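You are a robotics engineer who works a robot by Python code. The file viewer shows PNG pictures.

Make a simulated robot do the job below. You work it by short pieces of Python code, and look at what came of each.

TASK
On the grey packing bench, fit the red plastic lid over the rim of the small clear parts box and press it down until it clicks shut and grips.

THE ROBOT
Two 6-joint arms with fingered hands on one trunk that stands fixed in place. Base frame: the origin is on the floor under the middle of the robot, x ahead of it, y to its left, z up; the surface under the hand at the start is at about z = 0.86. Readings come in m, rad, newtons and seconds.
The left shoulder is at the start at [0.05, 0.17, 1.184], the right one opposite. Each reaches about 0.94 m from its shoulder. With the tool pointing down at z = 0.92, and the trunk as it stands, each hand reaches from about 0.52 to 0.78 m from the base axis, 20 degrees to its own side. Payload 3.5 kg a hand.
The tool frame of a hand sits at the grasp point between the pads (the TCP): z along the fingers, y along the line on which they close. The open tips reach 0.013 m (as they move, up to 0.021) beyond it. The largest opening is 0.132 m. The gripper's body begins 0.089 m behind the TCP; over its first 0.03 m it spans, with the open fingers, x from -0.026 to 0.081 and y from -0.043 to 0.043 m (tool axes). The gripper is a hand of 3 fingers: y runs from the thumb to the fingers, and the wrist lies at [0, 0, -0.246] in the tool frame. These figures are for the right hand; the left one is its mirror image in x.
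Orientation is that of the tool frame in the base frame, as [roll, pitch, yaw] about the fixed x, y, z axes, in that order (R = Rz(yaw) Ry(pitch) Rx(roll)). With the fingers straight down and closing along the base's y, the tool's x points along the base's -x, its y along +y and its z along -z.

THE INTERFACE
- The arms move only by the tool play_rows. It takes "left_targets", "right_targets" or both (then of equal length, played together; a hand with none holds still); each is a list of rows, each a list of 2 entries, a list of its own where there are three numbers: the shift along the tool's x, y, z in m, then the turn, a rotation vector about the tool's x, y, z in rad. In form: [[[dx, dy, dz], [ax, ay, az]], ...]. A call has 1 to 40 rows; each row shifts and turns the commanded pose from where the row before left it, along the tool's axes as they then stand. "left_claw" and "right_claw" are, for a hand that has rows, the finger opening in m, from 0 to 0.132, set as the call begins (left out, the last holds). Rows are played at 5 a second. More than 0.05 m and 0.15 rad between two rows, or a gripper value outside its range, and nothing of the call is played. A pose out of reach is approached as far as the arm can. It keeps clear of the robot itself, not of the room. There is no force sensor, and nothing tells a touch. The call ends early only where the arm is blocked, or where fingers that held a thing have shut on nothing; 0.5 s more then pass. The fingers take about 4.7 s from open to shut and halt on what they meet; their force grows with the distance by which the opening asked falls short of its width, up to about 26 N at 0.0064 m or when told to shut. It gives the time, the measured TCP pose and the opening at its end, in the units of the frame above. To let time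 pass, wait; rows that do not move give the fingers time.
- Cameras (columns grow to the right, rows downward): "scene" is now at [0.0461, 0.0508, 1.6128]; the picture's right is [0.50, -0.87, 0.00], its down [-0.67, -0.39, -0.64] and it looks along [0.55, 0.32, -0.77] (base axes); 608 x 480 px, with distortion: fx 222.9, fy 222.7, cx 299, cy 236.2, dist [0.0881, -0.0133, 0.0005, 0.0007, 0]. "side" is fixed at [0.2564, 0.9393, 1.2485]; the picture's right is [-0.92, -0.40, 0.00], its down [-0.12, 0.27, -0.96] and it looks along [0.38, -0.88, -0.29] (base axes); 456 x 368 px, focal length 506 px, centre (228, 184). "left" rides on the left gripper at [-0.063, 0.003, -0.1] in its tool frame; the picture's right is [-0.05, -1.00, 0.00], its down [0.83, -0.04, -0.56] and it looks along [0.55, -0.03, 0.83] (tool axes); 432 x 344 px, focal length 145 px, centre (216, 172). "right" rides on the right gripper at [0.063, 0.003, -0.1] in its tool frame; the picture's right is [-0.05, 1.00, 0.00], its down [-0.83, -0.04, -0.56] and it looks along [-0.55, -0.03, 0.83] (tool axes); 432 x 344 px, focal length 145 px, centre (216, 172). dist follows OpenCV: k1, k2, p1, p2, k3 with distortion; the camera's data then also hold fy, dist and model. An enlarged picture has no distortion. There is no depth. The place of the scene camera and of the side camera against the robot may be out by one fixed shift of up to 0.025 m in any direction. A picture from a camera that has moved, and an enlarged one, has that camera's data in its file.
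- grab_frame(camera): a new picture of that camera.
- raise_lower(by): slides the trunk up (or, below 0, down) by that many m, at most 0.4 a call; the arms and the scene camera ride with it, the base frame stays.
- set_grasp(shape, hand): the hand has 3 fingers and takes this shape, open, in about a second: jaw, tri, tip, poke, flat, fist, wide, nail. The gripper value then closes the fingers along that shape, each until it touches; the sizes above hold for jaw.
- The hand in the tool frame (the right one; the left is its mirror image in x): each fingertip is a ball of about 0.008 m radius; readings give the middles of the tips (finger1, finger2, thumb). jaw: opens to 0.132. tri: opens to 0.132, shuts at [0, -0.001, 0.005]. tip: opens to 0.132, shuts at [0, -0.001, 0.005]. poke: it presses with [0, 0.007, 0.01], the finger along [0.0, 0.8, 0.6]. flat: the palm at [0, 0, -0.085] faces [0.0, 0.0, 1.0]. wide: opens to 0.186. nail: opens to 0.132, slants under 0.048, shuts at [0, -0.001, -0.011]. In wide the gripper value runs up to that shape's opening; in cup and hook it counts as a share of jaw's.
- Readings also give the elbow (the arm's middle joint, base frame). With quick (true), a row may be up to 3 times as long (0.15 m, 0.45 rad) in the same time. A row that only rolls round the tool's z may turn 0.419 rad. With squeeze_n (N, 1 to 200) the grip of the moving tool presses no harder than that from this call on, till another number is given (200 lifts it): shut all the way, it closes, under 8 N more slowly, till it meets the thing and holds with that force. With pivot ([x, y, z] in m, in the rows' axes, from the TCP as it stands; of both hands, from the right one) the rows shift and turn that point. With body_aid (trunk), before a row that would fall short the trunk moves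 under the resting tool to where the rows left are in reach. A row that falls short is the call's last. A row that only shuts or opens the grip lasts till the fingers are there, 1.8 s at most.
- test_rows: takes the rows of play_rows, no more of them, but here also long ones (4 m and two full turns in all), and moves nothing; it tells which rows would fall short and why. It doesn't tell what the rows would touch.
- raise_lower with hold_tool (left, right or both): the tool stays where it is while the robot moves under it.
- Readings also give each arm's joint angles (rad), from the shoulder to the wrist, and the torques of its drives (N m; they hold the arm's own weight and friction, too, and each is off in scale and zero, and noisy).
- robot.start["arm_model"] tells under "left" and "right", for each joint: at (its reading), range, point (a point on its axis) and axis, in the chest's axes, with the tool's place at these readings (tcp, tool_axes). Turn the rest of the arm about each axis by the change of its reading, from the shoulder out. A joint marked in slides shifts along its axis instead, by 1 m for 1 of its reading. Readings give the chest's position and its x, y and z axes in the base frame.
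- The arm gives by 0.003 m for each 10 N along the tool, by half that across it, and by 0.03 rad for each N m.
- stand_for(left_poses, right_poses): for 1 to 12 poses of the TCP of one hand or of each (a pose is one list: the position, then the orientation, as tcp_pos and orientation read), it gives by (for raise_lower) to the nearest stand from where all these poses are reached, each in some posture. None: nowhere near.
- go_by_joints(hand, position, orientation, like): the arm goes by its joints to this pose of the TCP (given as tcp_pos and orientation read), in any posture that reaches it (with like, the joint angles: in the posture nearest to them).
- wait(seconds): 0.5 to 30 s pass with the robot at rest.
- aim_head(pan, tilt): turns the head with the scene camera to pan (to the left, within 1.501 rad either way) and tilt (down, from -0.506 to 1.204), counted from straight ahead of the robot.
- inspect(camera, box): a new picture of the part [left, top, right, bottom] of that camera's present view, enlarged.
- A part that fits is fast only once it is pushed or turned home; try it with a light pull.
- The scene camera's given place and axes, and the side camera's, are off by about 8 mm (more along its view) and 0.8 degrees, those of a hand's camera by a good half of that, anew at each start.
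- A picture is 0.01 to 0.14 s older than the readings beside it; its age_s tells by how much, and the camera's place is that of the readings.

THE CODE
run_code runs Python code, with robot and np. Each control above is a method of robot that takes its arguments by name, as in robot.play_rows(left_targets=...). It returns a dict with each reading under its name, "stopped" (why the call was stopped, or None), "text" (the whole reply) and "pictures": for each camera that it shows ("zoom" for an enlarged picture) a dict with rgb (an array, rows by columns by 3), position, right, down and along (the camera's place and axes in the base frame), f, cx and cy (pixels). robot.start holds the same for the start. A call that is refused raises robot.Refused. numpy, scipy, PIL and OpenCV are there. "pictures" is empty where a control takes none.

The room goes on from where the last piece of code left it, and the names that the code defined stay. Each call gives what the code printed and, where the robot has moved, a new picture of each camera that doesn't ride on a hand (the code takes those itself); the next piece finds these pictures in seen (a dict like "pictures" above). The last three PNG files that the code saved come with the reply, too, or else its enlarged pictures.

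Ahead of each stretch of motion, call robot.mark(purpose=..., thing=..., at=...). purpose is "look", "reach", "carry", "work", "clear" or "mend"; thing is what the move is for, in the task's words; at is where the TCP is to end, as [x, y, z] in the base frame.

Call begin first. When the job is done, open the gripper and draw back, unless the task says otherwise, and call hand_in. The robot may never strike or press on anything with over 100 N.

Request:
begin()

```text
The code runs in /workdir/runs/start0.
time_s: 0.0
left_tcp_pos: [0.4495, 0.521, 1.1886]
left_orientation: [3.137, 0.002, -3.14]
left_finger_gap: 0.1321
left_shape: jaw
left_fingertips: [[-0.0116, 0.0745, 0.0051], [0.0109, 0.0743, 0.0055], [-0.0008, -0.0754, 0.0038]]
left_joint angles: [0.719, 2.016, 0.0, 0.166, 0.0, -2.011, 0.852]
left_joint torques: [-0.37, 10.95, 0.29, 8.6, -0.24, 0.15, 0.23]
left_elbow: [0.3789, 0.458, 1.3937]
right_tcp_pos: [0.623, 0.1227, 1.0627]
right_orientation: [3.141, 0.0, -3.141]
right_finger_gap: 0.1318
right_shape: jaw
right_fingertips: [[0.0126, 0.0735, 0.0048], [-0.0115, 0.0743, 0.0046], [0.0004, -0.0756, 0.0044]]
right_joint angles: [-0.471, 1.765, 0.0, 0.236, 0.0, -1.765, -1.1]
right_joint torques: [0.06, 15.84, -0.97, 5.46, -0.12, 0.11, 0.12]
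right_elbow: [0.5342, 0.079, 1.2942]
trunk travel left (down, up): [-0.669, 0.041]
chest position: [0.001, -0.0003, 1.1835]
chest axes: [[1.0, 0.0, -0.0001], [0.0, 1.0, -0.0007], [0.0001, 0.0007, 1.0]]
head pan, tilt: [0.524, 0.881]
at 0 s; pictures: scene, side
```

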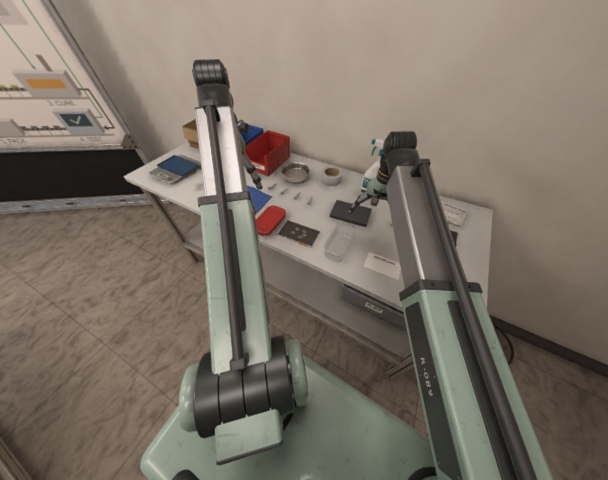

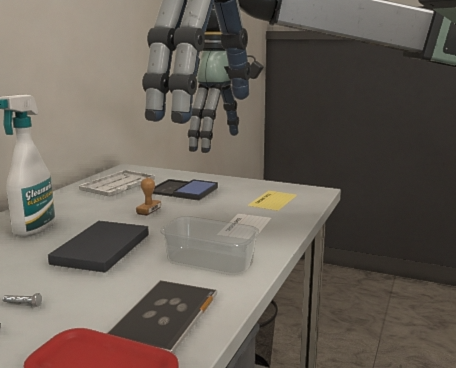

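```python
from PIL import Image
import cv2
print(robot.start.keys())
print(robot.start['arm_model'])
P={}
def save(p,name,scale=1):
    im=Image.fromarray(np.asarray(p['rgb']).astype(np.uint8))
    if scale!=1: im=im.resize((im.width*scale,im.height*scale),Image.LANCZOS)
    im.save(name)
r=robot.inspect(camera='scene',box=[240,180,380,290]); P['z1']=r['pictures']['zoom']; save(P['z1'],'z1.png')
print({k:v for k,v in P['z1'].items() if k!='rgb'}, P['z1']['rgb'].shape)
r=robot.inspect(camera='side',box=[0,190,280,368]); P['z2']=r['pictures']['zoom']; save(P['z2'],'z2.png')
print({k:v for k,v in P['z2'].items() if k!='rgb'}, P['z2']['rgb'].shape)
r=robot.grab_frame(camera='left'); P['l']=r['pictures']['left']; save(P['l'],'l.png',2)
print({k:v for k,v in P['l'].items() if k!='rgb'})
```

```text
dict_keys(['stopped', 'text', 'time_s', 'left_tcp_pos', 'left_orientation', 'left_finger_gap', 'left_shape', 'left_fingertips', 'left_joint angles', 'left_joint torques', 'left_elbow', 'right_tcp_pos', 'right_orientation', 'right_finger_gap', 'right_shape', 'right_fingertips', 'right_joint angles', 'right_joint torques', 'right_elbow', 'trunk travel left (down, up)', 'chest position', 'chest axes', 'head pan, tilt', 'pictures', 'arm_model'])
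{'left': {'at': [0.71925, 2.01516, 0.00017, 0.16668, 0.0, -2.0101, 0.85155], 'range': [[-1.8675, 1.8675], [0.66323, 2.40855], [0.0, 0.0], [0.0, 0.27925], [-2.86234, 2.86234], [-2.00713, 2.00713], [-3.00197, 3.00197]], 'point': [[0.0499, 0.1692, -0.1292], [0.0499, 0.1691, 0.0008], [0.2536, 0.3475, 0.13], [0.3804, 0.4584, 0.2103], [0.3804, 0.4584, 0.2103], [0.4483, 0.5179, 0.2533], [0.4486, 0.5181, 0.1883]], 'axis': [[-0.0001, -0.0007, 1.0], [0.6588, -0.7523, -0.0005], [0.0, 0.0, 0.0], [0.6792, 0.5945, 0.4304], [-0.6792, -0.5945, -0.4304], [0.6588, -0.7523, -0.0005], [-0.0039, -0.0042, 1.0]], 'slides': [False, False, False, True, False, False, False], 'tcp': [0.4493, 0.5189, 0.007], 'tool_axes': [[-1.0, 0.0, -0.0039], [0.0, 1.0, 0.0042], [0.0039, 0.0042, -1.0]]}, 'right': {'at': [-0.47194, 1.76418, 0.0, 0.23544, 0.0, -1.76418, -1.09886], 'range': [[-1.8675, 1.8675], [0.66323, 2.40855], [0.0, 0.0], [0.0, 0.27925], [-2.86234, 2.86234], [-2.00713, 2.00713], [-3.00197, 3.00197]], 'point': [[0.0499, -0.1708, -0.1294], [0.0499, -0.1709, 0.0006], [0.3121, -0.0371, 0.0584], [0.5353, 0.0768, 0.1075], [0.5353, 0.0768, 0.1075], [0.6227, 0.1214, 0.1268], [0.6228, 0.1214, 0.0618]], 'axis': [[0.0001, 0.0007, -1.0], [0.4546, -0.8907, -0.0006], [0.0, 0.0, 0.0], [0.8741, 0.446, 0.1926], [0.8741, 0.446, 0.1926], [0.4546, -0.8907, -0.0006], [0.0001, 0.0007, -1.0]], 'slides': [False, False, False, True, False, False, False], 'tcp': [0.6228, 0.1216, -0.1195], 'tool_axes': [[-1.0, 0.0001, -0.0001], [0.0001, 1.0, 0.0007], [0.0001, 0.0007, -1.0]]}}
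{'position': array([0.0461, 0.0508, 1.6128]), 'right': array([ 4.999e-01, -8.661e-01,  6.000e-04]), 'down': array([-0.6679, -0.386 , -0.6363]), 'along': array([ 0.5513,  0.3177, -0.7714]), 'f': 976.9, 'cx': 257.1, 'cy': 245.3, 'age_s': 0.028} (480, 608, 3)
{'position': array([0.2564, 0.9393, 1.2485]), 'right': array([-0.9186, -0.3953,  0.    ]), 'down': array([-0.1153,  0.268 , -0.9565]), 'along': array([ 0.3781, -0.8786, -0.2917]), 'f': 823.3, 'cx': 371.3, 'cy': 68.3, 'age_s': 0.057} (368, 456, 3)
{'position': array([0.5118, 0.5221, 1.2894]), 'right': array([ 0.0525, -0.9986, -0.0032]), 'down': array([-0.8327, -0.0455,  0.552 ]), 'along': array([-0.5513, -0.0263, -0.8339]), 'f': 145.2, 'cx': 216.0, 'cy': 172.0, 'age_s': 0.045}
at 0 s; pictures: z1.png, z2.png, l.png
```

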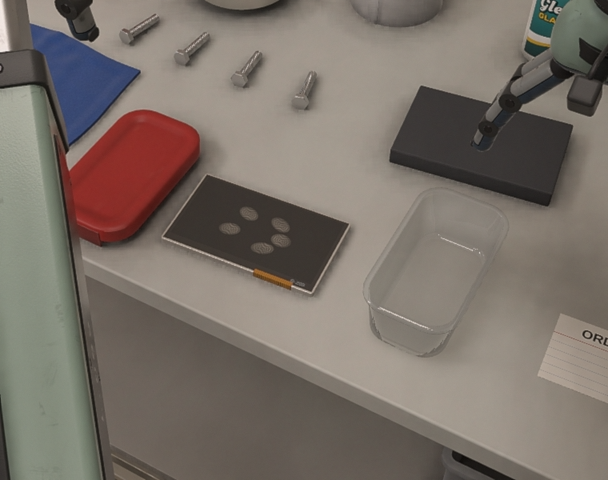

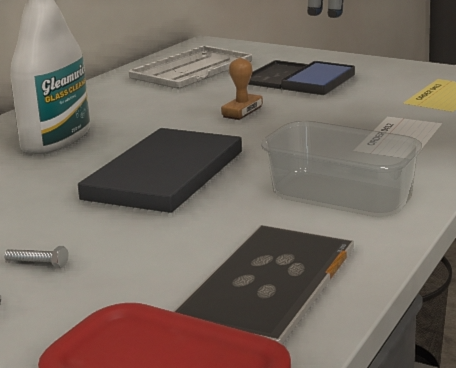

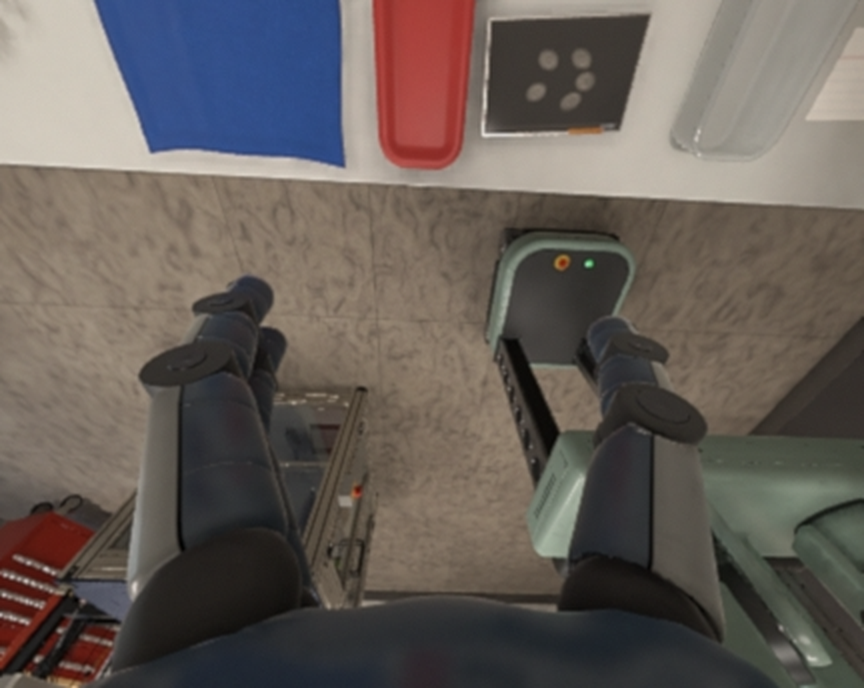

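```python
def insp(cam,box,name):
    r=robot.inspect(camera=cam,box=box); P[name]=r['pictures']['zoom']; save(P[name],name+'.png',2)
    print(name,{k:v for k,v in P[name].items() if k!='rgb'}, P[name]['rgb'].shape)
    return P[name]
def grab(cam,name,s=2):
    r=robot.grab_frame(camera=cam); P[name]=r['pictures'][cam]; save(P[name],name+'.png',s)
    print(name,{k:v for k,v in P[name].items() if k!='rgb'})
    return P[name]
insp('scene',[240,195,300,243],'slid')
insp('scene',[310,218,370,266],'sbox')
grab('right','r0')
```

```text
slid {'position': array([0.0461, 0.0508, 1.6128]), 'right': array([ 4.999e-01, -8.661e-01,  6.000e-04]), 'down': array([-0.6679, -0.386 , -0.6363]), 'along': array([ 0.5513,  0.3177, -0.7714]), 'f': 2235.0, 'cx': 593.2, 'cy': 411.9, 'age_s': 0.028} (480, 608, 3)
sbox {'position': array([0.0461, 0.0508, 1.6128]), 'right': array([ 4.999e-01, -8.661e-01,  6.000e-04]), 'down': array([-0.6679, -0.386 , -0.6363]), 'along': array([ 0.5513,  0.3177, -0.7714]), 'f': 2231.4, 'cx': -103.2, 'cy': 182.3, 'age_s': 0.028} (480, 608, 3)
r0 {'position': array([0.5589, 0.1264, 1.1652]), 'right': array([ 5.120e-02,  9.986e-01, -3.000e-04]), 'down': array([ 0.8309, -0.0425,  0.5548]), 'along': array([ 0.554 , -0.0287, -0.832 ]), 'f': 145.2, 'cx': 216.0, 'cy': 172.0, 'age_s': 0.041}
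at 0 s; pictures: slid.png, sbox.png, r0.png
```

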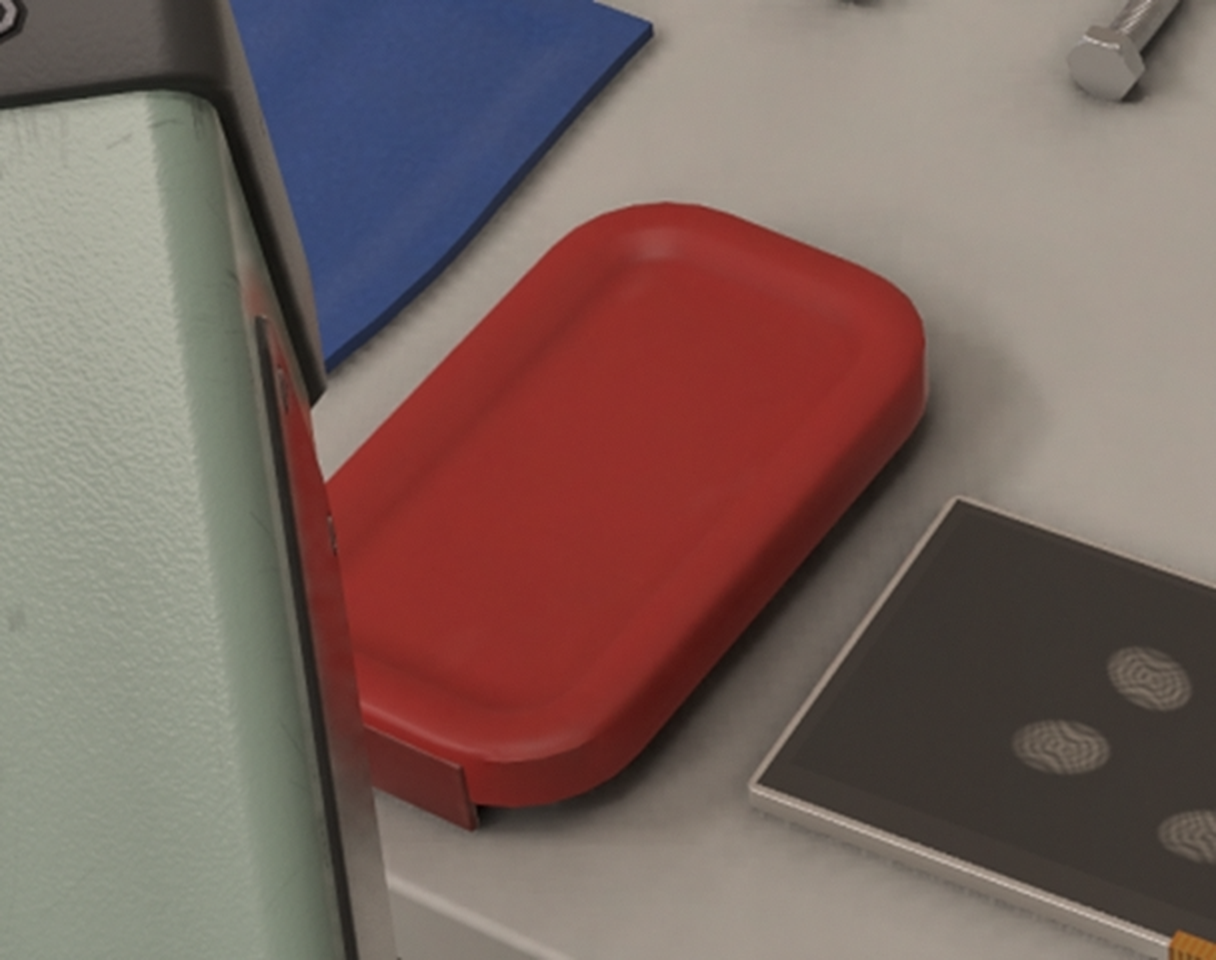

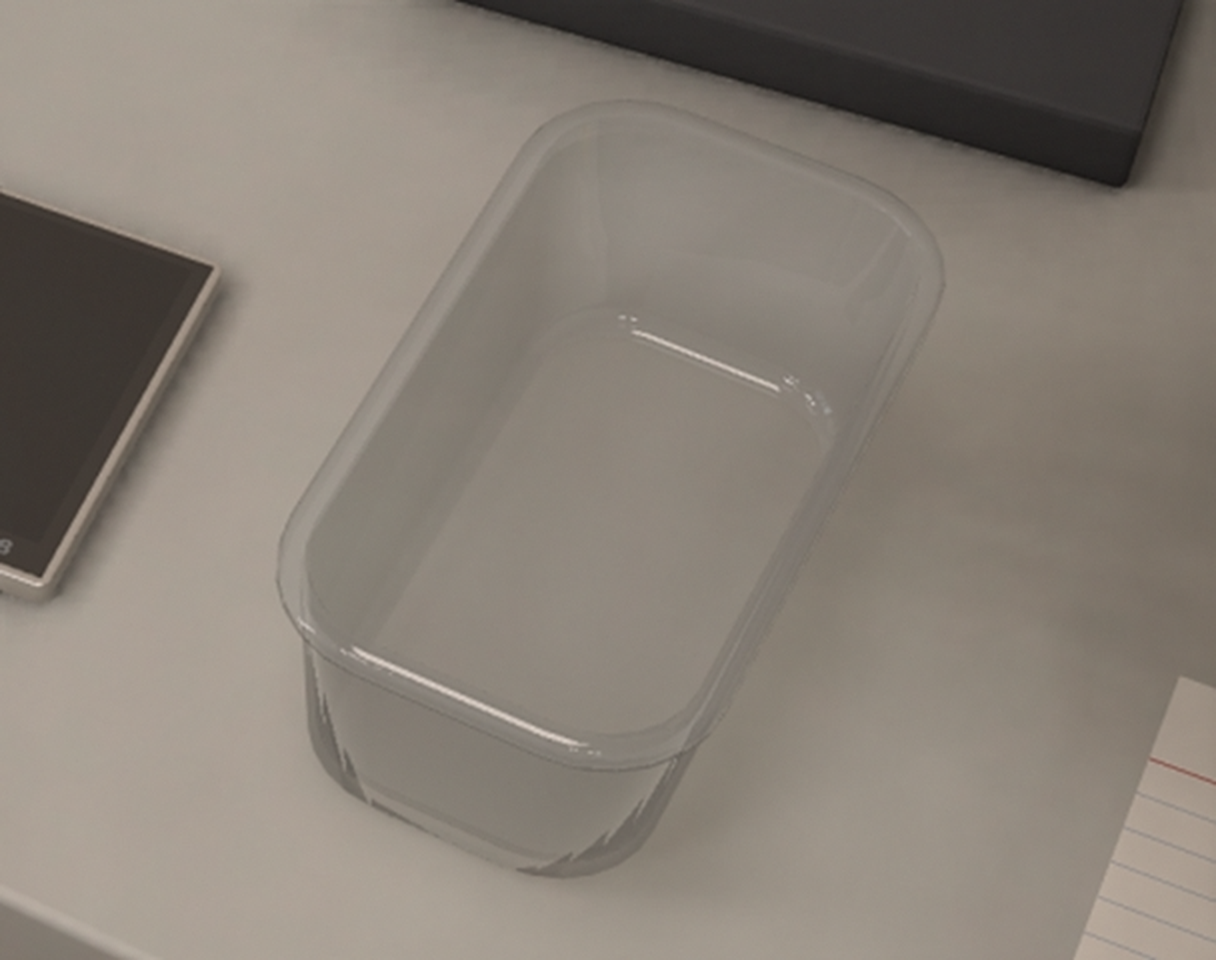

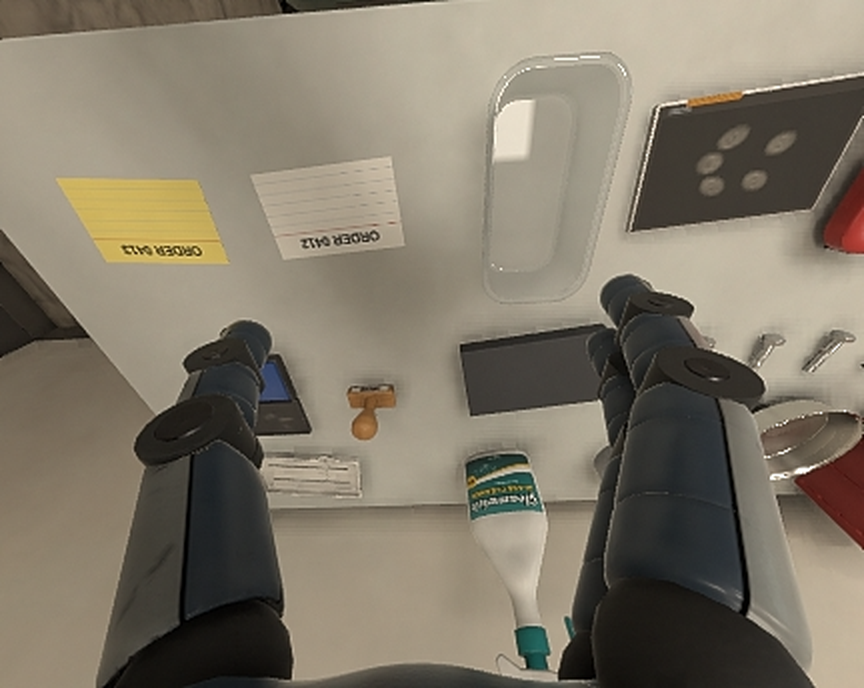

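```python
insp('right',[195,15,370,160],'rbox')
insp('left',[150,0,276,100],'llid')
insp('side',[150,200,270,290],'dbox')
```

```text
rbox {'position': array([0.5589, 0.1264, 1.1652]), 'right': array([ 5.120e-02,  9.986e-01, -3.000e-04]), 'down': array([ 0.8309, -0.0425,  0.5548]), 'along': array([ 0.554 , -0.0287, -0.832 ]), 'f': 344.5, 'cx': 58.2, 'cy': 372.5, 'age_s': 0.041} (344, 432, 3)
llid {'position': array([0.5118, 0.5221, 1.2894]), 'right': array([ 0.0525, -0.9986, -0.0032]), 'down': array([-0.8327, -0.0455,  0.552 ]), 'along': array([-0.5513, -0.0263, -0.8339]), 'f': 497.9, 'cx': 226.3, 'cy': 589.7, 'age_s': 0.045} (344, 432, 3)
dbox {'position': array([0.2564, 0.9393, 1.2485]), 'right': array([-0.9186, -0.3953,  0.    ]), 'down': array([-0.1153,  0.268 , -0.9565]), 'along': array([ 0.3781, -0.8786, -0.2917]), 'f': 1921.0, 'cx': 296.4, 'cy': -47.8, 'age_s': 0.057} (368, 456, 3)
at 0 s; pictures: rbox.png, llid.png, dbox.png
```

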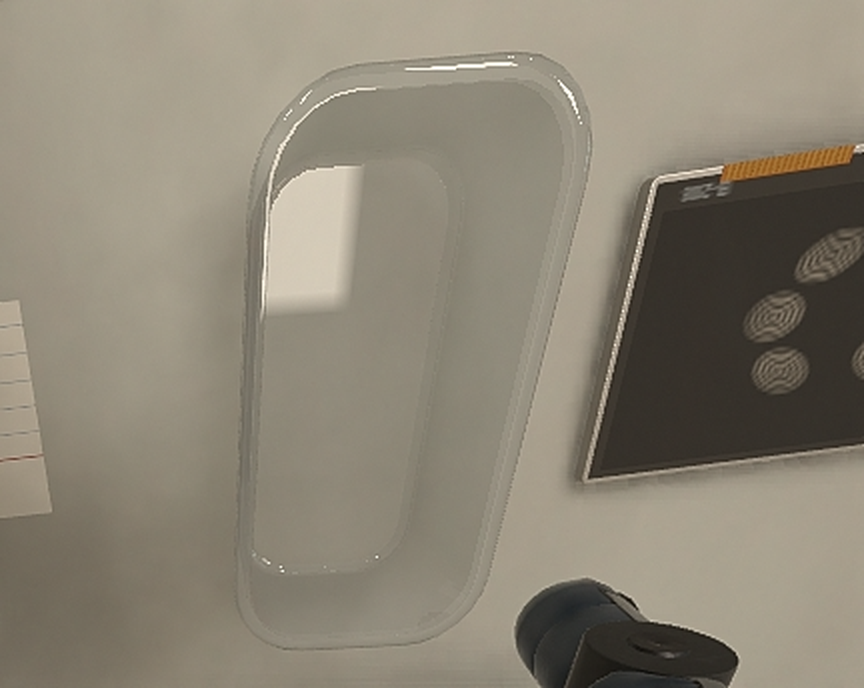

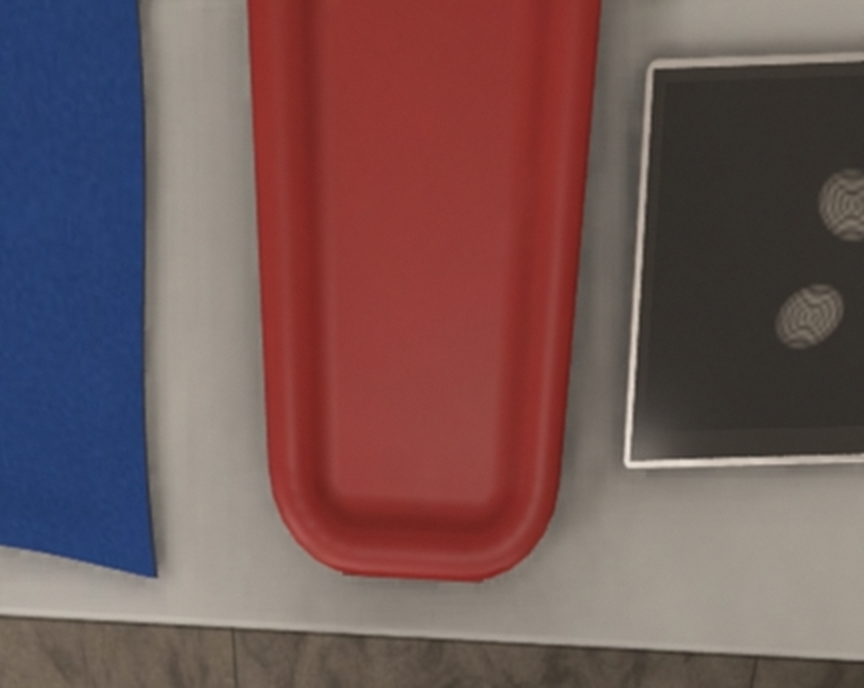

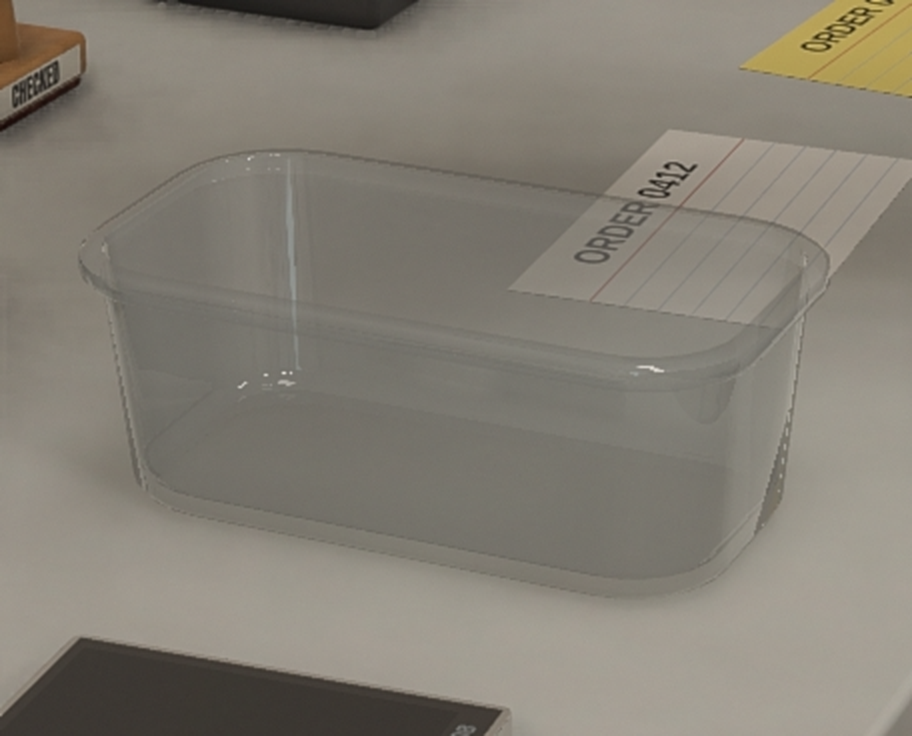

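```python
insp('left',[306,0,432,100],'lbox')
insp('side',[10,270,230,368],'dlid')
insp('right',[300,20,432,140],'rcard')
```

```text
lbox {'position': array([0.5118, 0.5221, 1.2894]), 'right': array([ 0.0525, -0.9986, -0.0032]), 'down': array([-0.8327, -0.0455,  0.552 ]), 'along': array([-0.5513, -0.0263, -0.8339]), 'f': 497.9, 'cx': -308.6, 'cy': 589.7, 'age_s': 0.045} (344, 432, 3)
dlid {'position': array([0.2564, 0.9393, 1.2485]), 'right': array([-0.9186, -0.3953,  0.    ]), 'down': array([-0.1153,  0.268 , -0.9565]), 'along': array([ 0.3781, -0.8786, -0.2917]), 'f': 1047.8, 'cx': 451.9, 'cy': -13.4, 'age_s': 0.057} (368, 456, 3)
rcard {'position': array([0.5589, 0.1264, 1.1652]), 'right': array([ 5.120e-02,  9.986e-01, -3.000e-04]), 'down': array([ 0.8309, -0.0425,  0.5548]), 'along': array([ 0.554 , -0.0287, -0.832 ]), 'f': 416.3, 'cx': -187.2, 'cy': 435.7, 'age_s': 0.041} (344, 432, 3)
at 0 s; pictures: lbox.png, dlid.png, rcard.png
```

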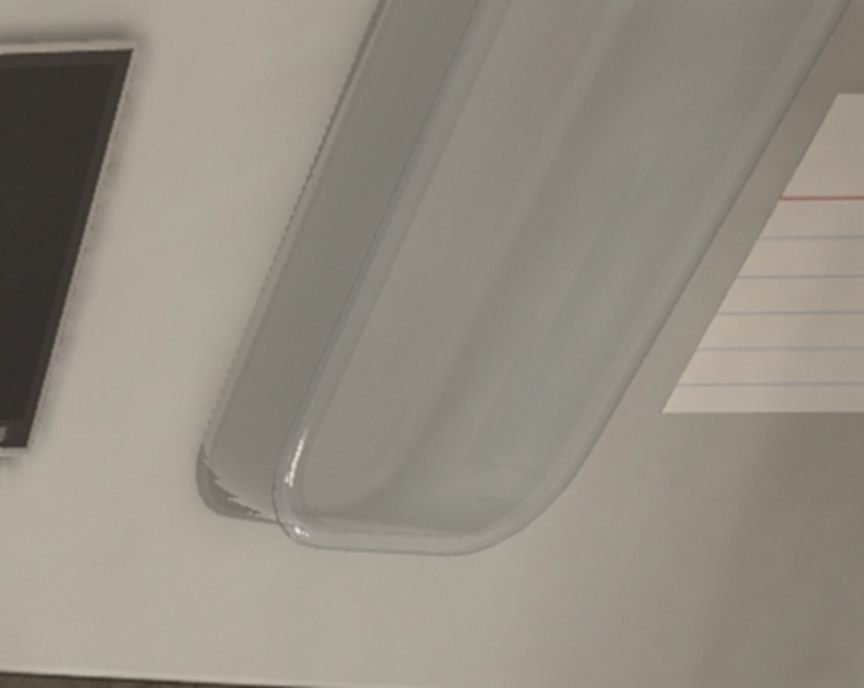

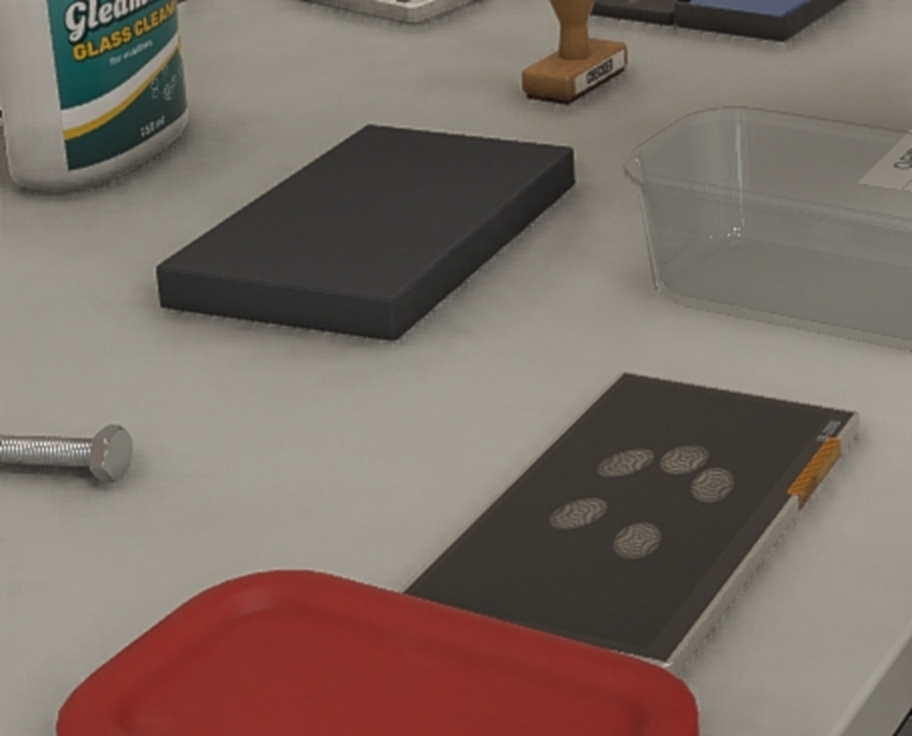

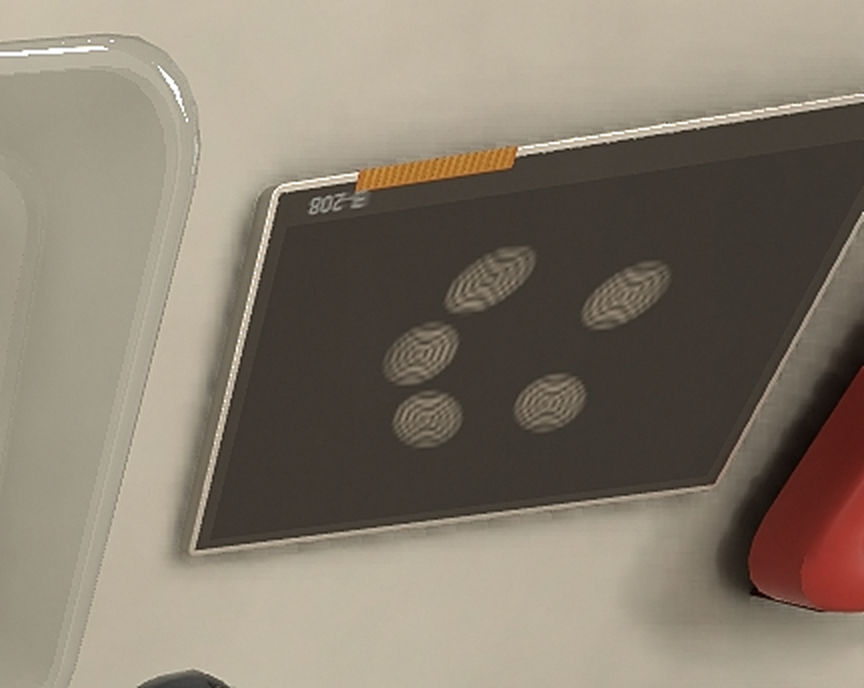

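```python
insp('scene',[272,212,326,254],'slcd')
insp('left',[228,0,338,86],'llcd')
insp('side',[100,270,225,368],'dlcd')
```

```text
slcd {'position': array([0.0461, 0.0508, 1.6128]), 'right': array([ 4.999e-01, -8.661e-01,  6.000e-04]), 'down': array([-0.6679, -0.386 , -0.6363]), 'along': array([ 0.5513,  0.3177, -0.7714]), 'f': 2511.1, 'cx': 303.9, 'cy': 275.5, 'age_s': 0.028} (480, 608, 3)
llcd {'position': array([0.5118, 0.5221, 1.2894]), 'right': array([ 0.0525, -0.9986, -0.0032]), 'down': array([-0.8327, -0.0455,  0.552 ]), 'along': array([-0.5513, -0.0263, -0.8339]), 'f': 570.3, 'cx': -47.1, 'cy': 675.5, 'age_s': 0.045} (344, 432, 3)
dlcd {'position': array([0.2564, 0.9393, 1.2485]), 'right': array([-0.9186, -0.3953,  0.    ]), 'down': array([-0.1153,  0.268 , -0.9565]), 'along': array([ 0.3781, -0.8786, -0.2917]), 'f': 1844.2, 'cx': 466.9, 'cy': -303.2, 'age_s': 0.057} (368, 456, 3)
at 0 s; pictures: slcd.png, llcd.png, dlcd.png
```

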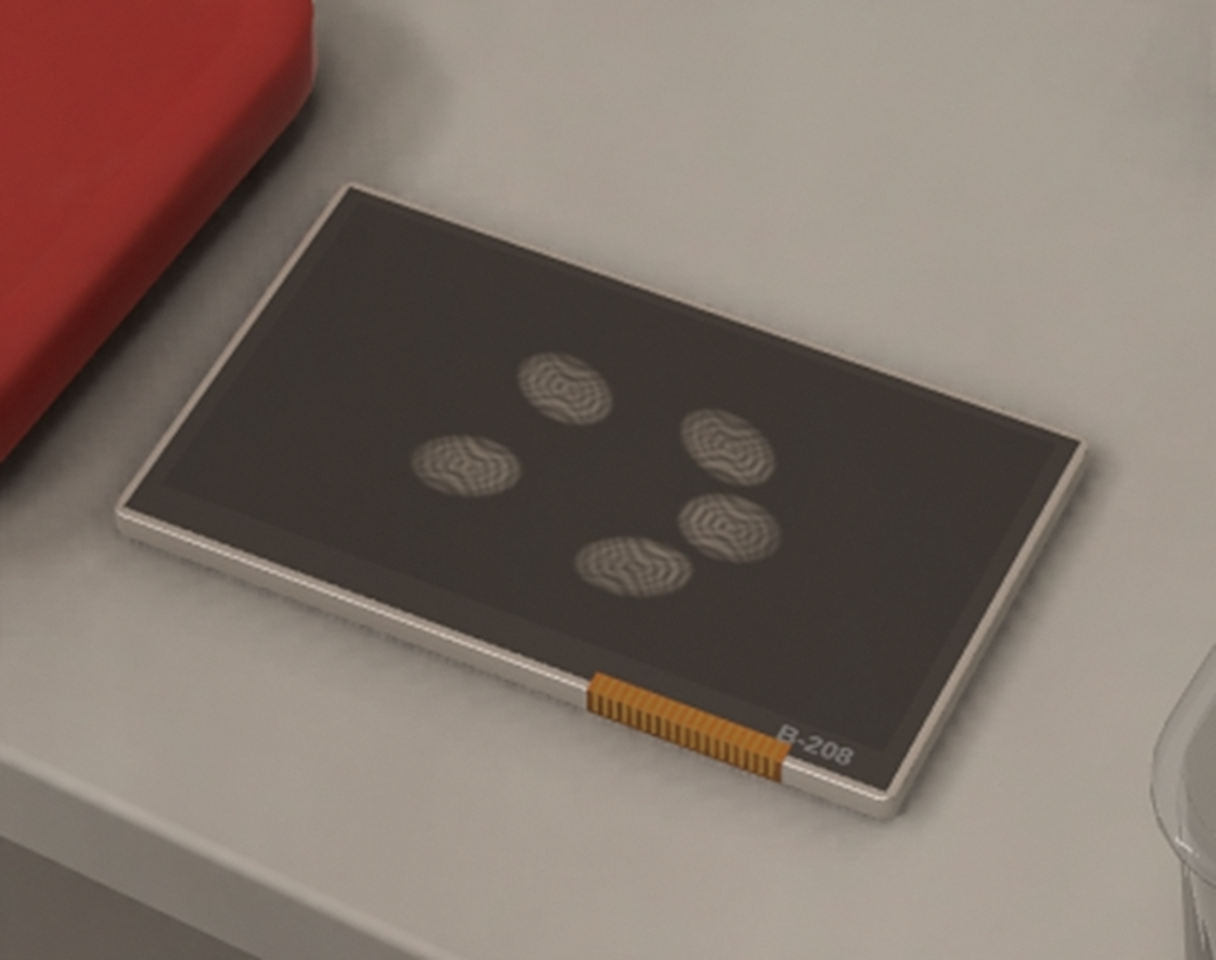

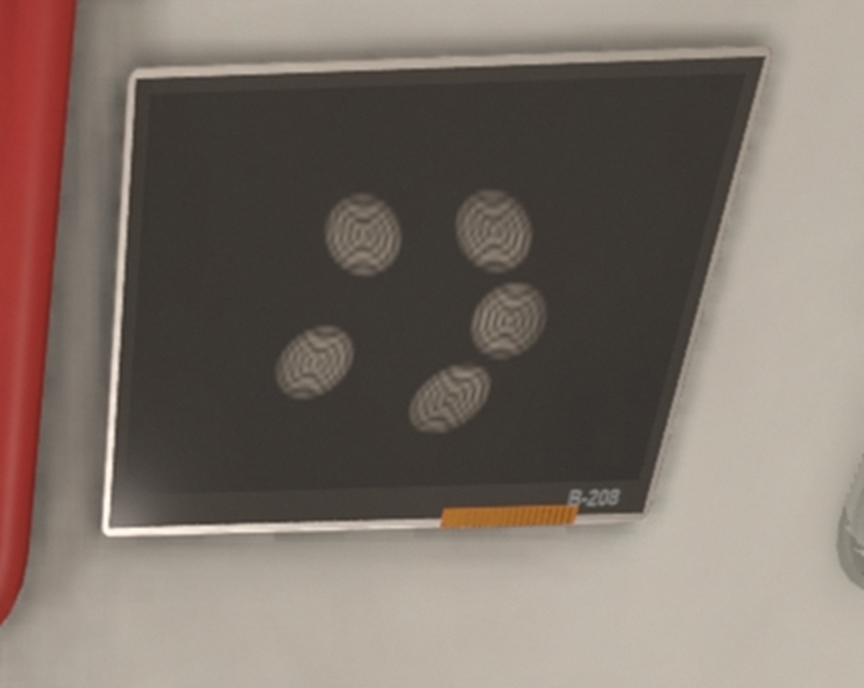

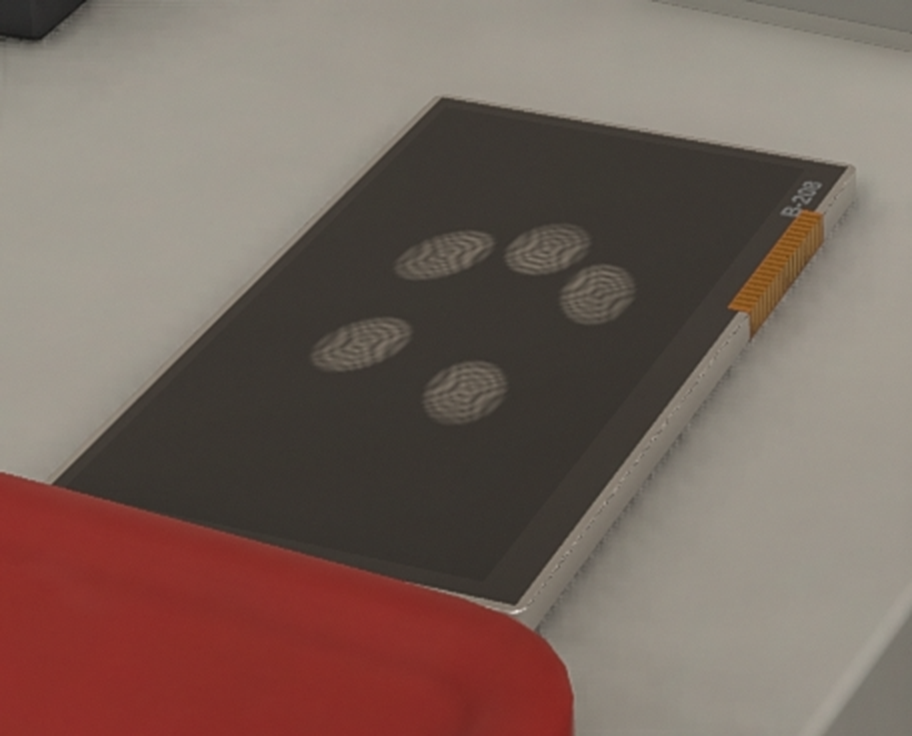

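```python
insp('scene',[322,190,412,290],'sblk')
insp('right',[110,60,320,225],'rblk')
insp('side',[135,70,265,170],'dfing')
```

```text
sblk {'position': array([0.0461, 0.0508, 1.6128]), 'right': array([ 4.999e-01, -8.661e-01,  6.000e-04]), 'down': array([-0.6679, -0.386 , -0.6363]), 'along': array([ 0.5513,  0.3177, -0.7714]), 'f': 1074.7, 'cx': -17.7, 'cy': 221.9, 'age_s': 0.028} (480, 608, 3)
rblk {'position': array([0.5589, 0.1264, 1.1652]), 'right': array([ 5.120e-02,  9.986e-01, -3.000e-04]), 'down': array([ 0.8309, -0.0425,  0.5548]), 'along': array([ 0.554 , -0.0287, -0.832 ]), 'f': 298.8, 'cx': 218.1, 'cy': 232.7, 'age_s': 0.041} (344, 432, 3)
dfing {'position': array([0.2564, 0.9393, 1.2485]), 'right': array([-0.9186, -0.3953,  0.    ]), 'down': array([-0.1153,  0.268 , -0.9565]), 'along': array([ 0.3781, -0.8786, -0.2917]), 'f': 1773.3, 'cx': 326.2, 'cy': 408.5, 'age_s': 0.057} (368, 456, 3)
at 0 s; pictures: sblk.png, rblk.png, dfing.png
```

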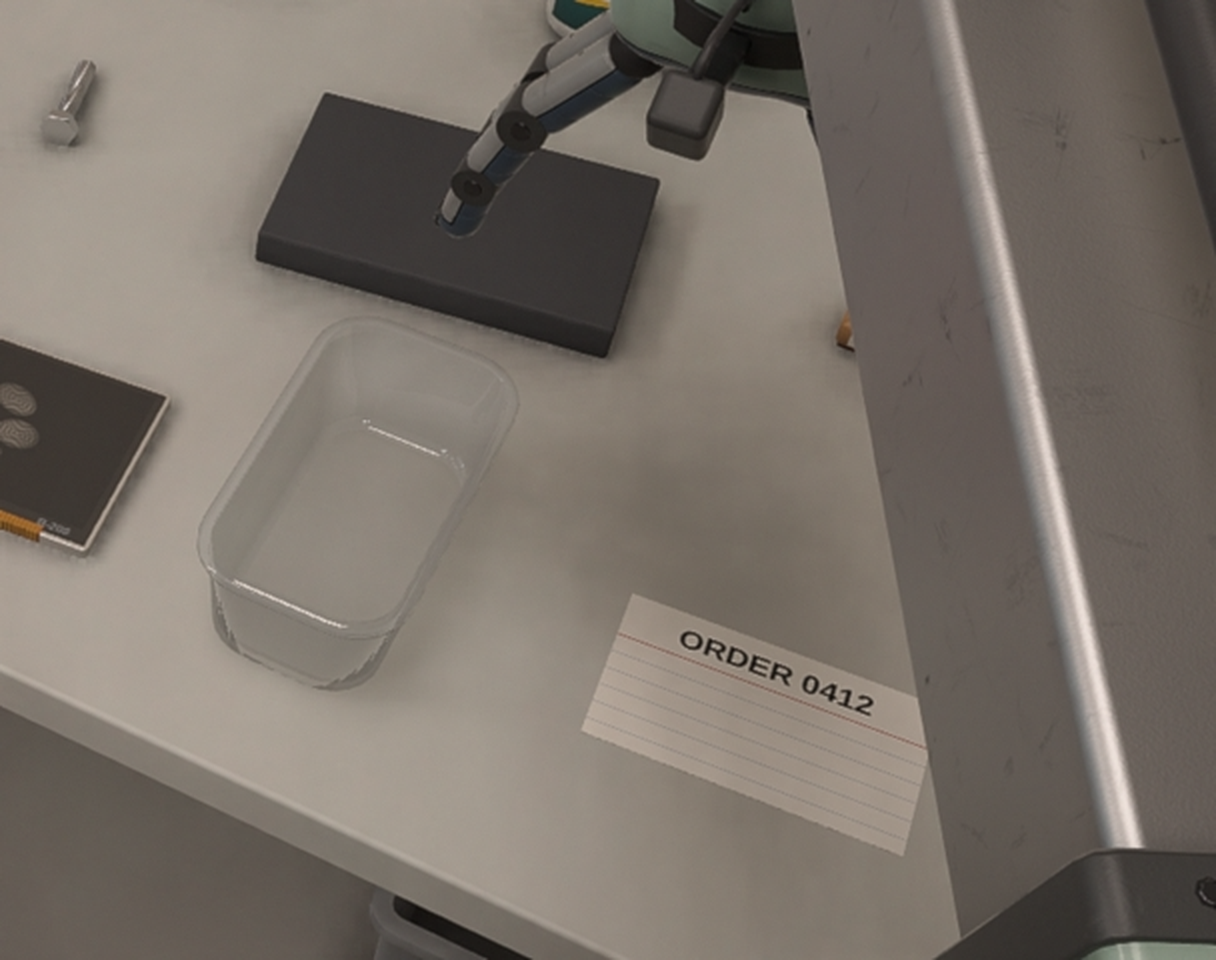

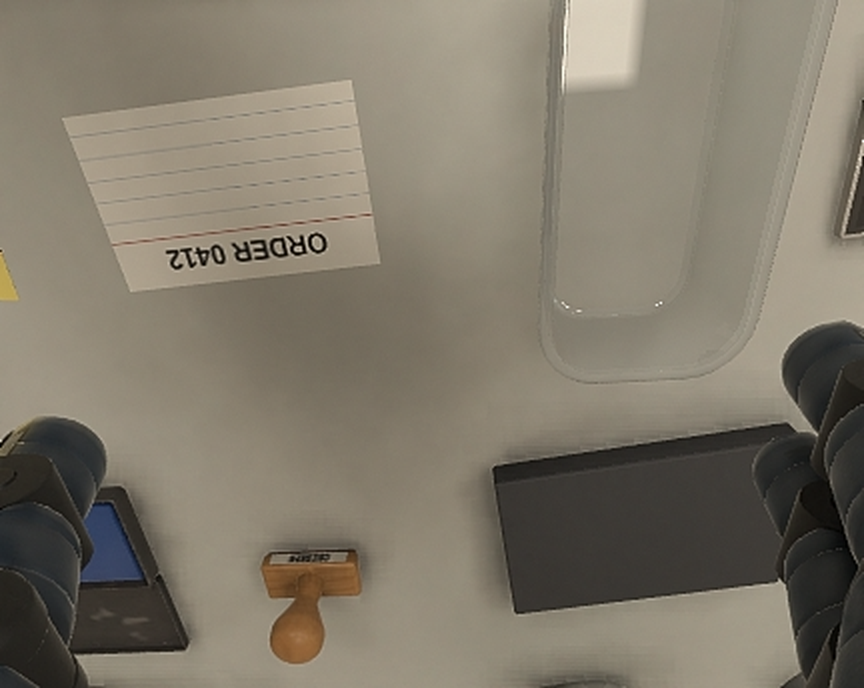

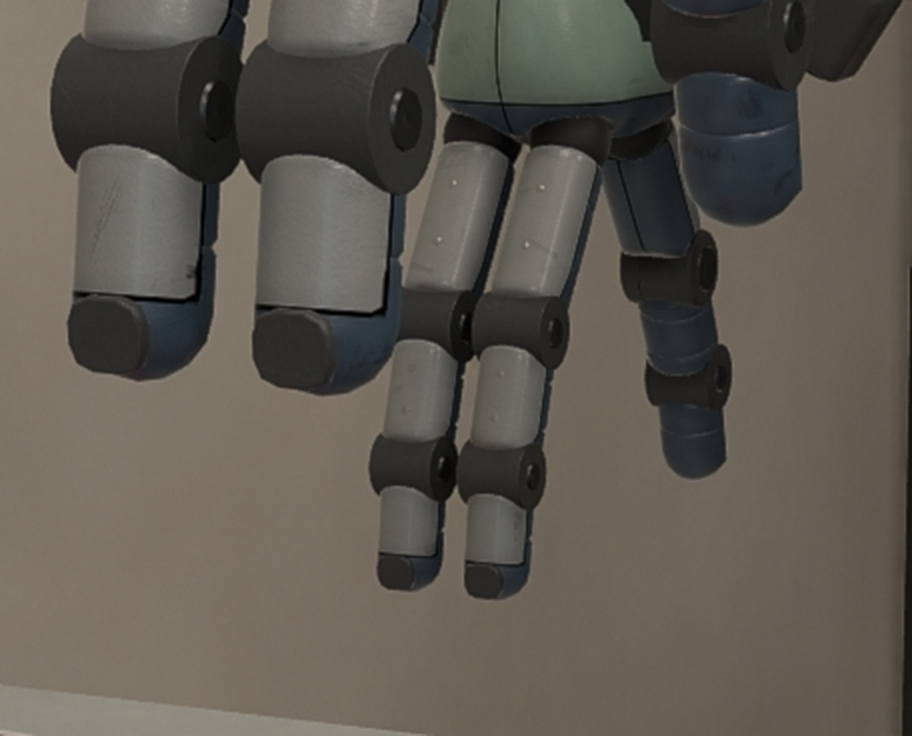

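```python
from scipy.spatial.transform import Rotation as Rot
from scipy.optimize import least_squares
S=robot.start
def Rm(o): return Rot.from_euler('xyz',o).as_matrix()
CAM={}  # picture -> camera name
for n in P:
    CAM[n]={'s':'scene','d':'side','l':'left','r':'right'}.get(n[0])
CAM['z1']='scene';CAM['z2']='side'
cams=['scene','side','left','right']
corr={c:np.zeros(6) for c in cams}
def camRT(n,corr_=None):
    p=P[n]; c=(corr_ or corr)[CAM[n]]
    R=np.array([p['right'],p['down'],p['along']]).T
    U,_,Vt=np.linalg.svd(R); R=U@Vt
    return R@Rot.from_rotvec(c[3:]).as_matrix(), np.array(p['position'])+R@c[:3]
def proj(n,X,corr_=None,s=2):
    R,t=camRT(n,corr_); p=P[n]
    Y=(np.atleast_2d(X)-t)@R
    return s*np.c_[p['f']*Y[:,0]/Y[:,2]+p['cx'],p['f']*Y[:,1]/Y[:,2]+p['cy']]
def back(n,uv,z,s=2):
    R,t=camRT(n); p=P[n]
    d=R@np.array([(uv[0]/s-p['cx'])/p['f'],(uv[1]/s-p['cy'])/p['f'],1])
    return t+d*(z-t[2])/d[2]
OBS={
'slcd':dict(A=(565,388),B=(728,447),C=(729,527),D=(633,567),E=(466,465),lFL=(351,187),lFR=(1080,444),lNR=(887,790),lNL=(124,505)),
'llcd':dict(A=(363,234),B=(494,231),C=(509,320),D=(450,398),E=(315,362),lFL=(137,80),lFR=(764,57),lNR=(643,513),lNL=(111,528)),
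'dlcd':dict(A=(361,344),B=(444,254),C=(548,249),D=(598,294),E=(465,392),lFR=(443,99),lNR=(846,168),lNL=(516,605)),
'rcard':dict(A=(550,402),B=(428,419),C=(421,353),D=(491,279),E=(626,295),lFR=(196,549),lNR=(281,193),lFL=(714,484)),
'sblk':dict(cFL=(633,594),cNL=(582,730),cNR=(903,856),bFL=(326,93),bFR=(660,180),bNR=(611,333),bNL=(259,235)),
'rblk':dict(cNL=(352,80),cFL=(381,263),cNR=(62,118),cFR=(131,292),bNR=(496,482),bFR=(515,613)),
'dbox':dict(cFL=(508,289),cFR=(668,129)),
'lbox':dict(cNL=(663,412),cFL=(838,94)),
'dlid':dict(bFR=(368,125),bNR=(573,148),bNL=(394,298),bFL=(157,267)),
}
def tips(r,h):
    return np.array(r[h+'_tcp_pos'])+np.array(r[h+'_fingertips'])@Rm(r[h+'_orientation']).T
tl,tr=tips(S,'left'),tips(S,'right')
print(tl,tr, proj('dfing',tl),proj('dfing',tr),proj('rblk',tr),proj('sblk',tr),proj('l',tl))
```

```text
[[0.46099079 0.59554103 1.18386541]
 [0.43849198 0.59530704 1.1834195 ]
 [0.45042835 0.44561963 1.18445536]] [[0.61035644 0.19619535 1.05794356]
 [0.63445596 0.19700952 1.05814403]
 [0.6226448  0.0471024  1.0582552 ]] [[188.89899702 337.11899236]
 [367.93654179 353.96135163]
 [766.52028252 186.95659461]] [[520.23328369 574.15383377]
 [427.89232441 565.05907937]
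 [711.36298847 456.69206727]] [[809.86818621 363.62779478]
 [781.20956191 467.20740665]
 [ 77.86062975 451.25319375]] [[391.08495799 225.00994582]
 [414.45923106 184.17139411]
 [805.01115166 354.88713296]] [[239.38396816 294.90922897]
 [256.62594363 342.19803728]
 [605.00123799 336.13628933]]
at 0 s; pictures: none, as the robot has not moved
```

```python
insp('scene',[236,160,286,200],'sfl')
insp('left',[80,120,170,200],'lf1')
insp('left',[270,130,360,210],'lf2')
print(proj('sfl',tl),proj('lf1',tl),proj('lf2',tl))
```

```text
sfl {'position': array([0.0461, 0.0508, 1.6128]), 'right': array([ 4.999e-01, -8.661e-01,  6.000e-04]), 'down': array([-0.6679, -0.386 , -0.6363]), 'along': array([ 0.5513,  0.3177, -0.7714]), 'f': 2699.2, 'cx': 760.4, 'cy': 914.7, 'age_s': 0.028} (480, 608, 3)
lf1 {'position': array([0.5118, 0.5221, 1.2894]), 'right': array([ 0.0525, -0.9986, -0.0032]), 'down': array([-0.8327, -0.0455,  0.552 ]), 'along': array([-0.5513, -0.0263, -0.8339]), 'f': 624.5, 'cx': 607.3, 'cy': 223.6, 'age_s': 0.045} (344, 432, 3)
lf2 {'position': array([0.5118, 0.5221, 1.2894]), 'right': array([ 0.0525, -0.9986, -0.0032]), 'down': array([-0.8327, -0.0455,  0.552 ]), 'along': array([-0.5513, -0.0263, -0.8339]), 'f': 624.5, 'cx': -209.7, 'cy': 180.6, 'age_s': 0.045} (344, 432, 3)
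Traceback (most recent call last):
  File "code8", line 5, in <module>
    print(proj('sfl',tl),proj('lf1',tl),proj('lf2',tl))
          ~~~~^^^^^^^^^^
  File "code7", line 18, in proj
    R,t=camRT(n,corr_); p=P[n]
        ~~~~~^^^^^^^^^
  File "code7", line 13, in camRT
    p=P[n]; c=(corr_ or corr)[CAM[n]]
                              ~~~^^^
KeyError: 'sfl'
at 0 s; pictures: sfl.png, lf1.png, lf2.png
```

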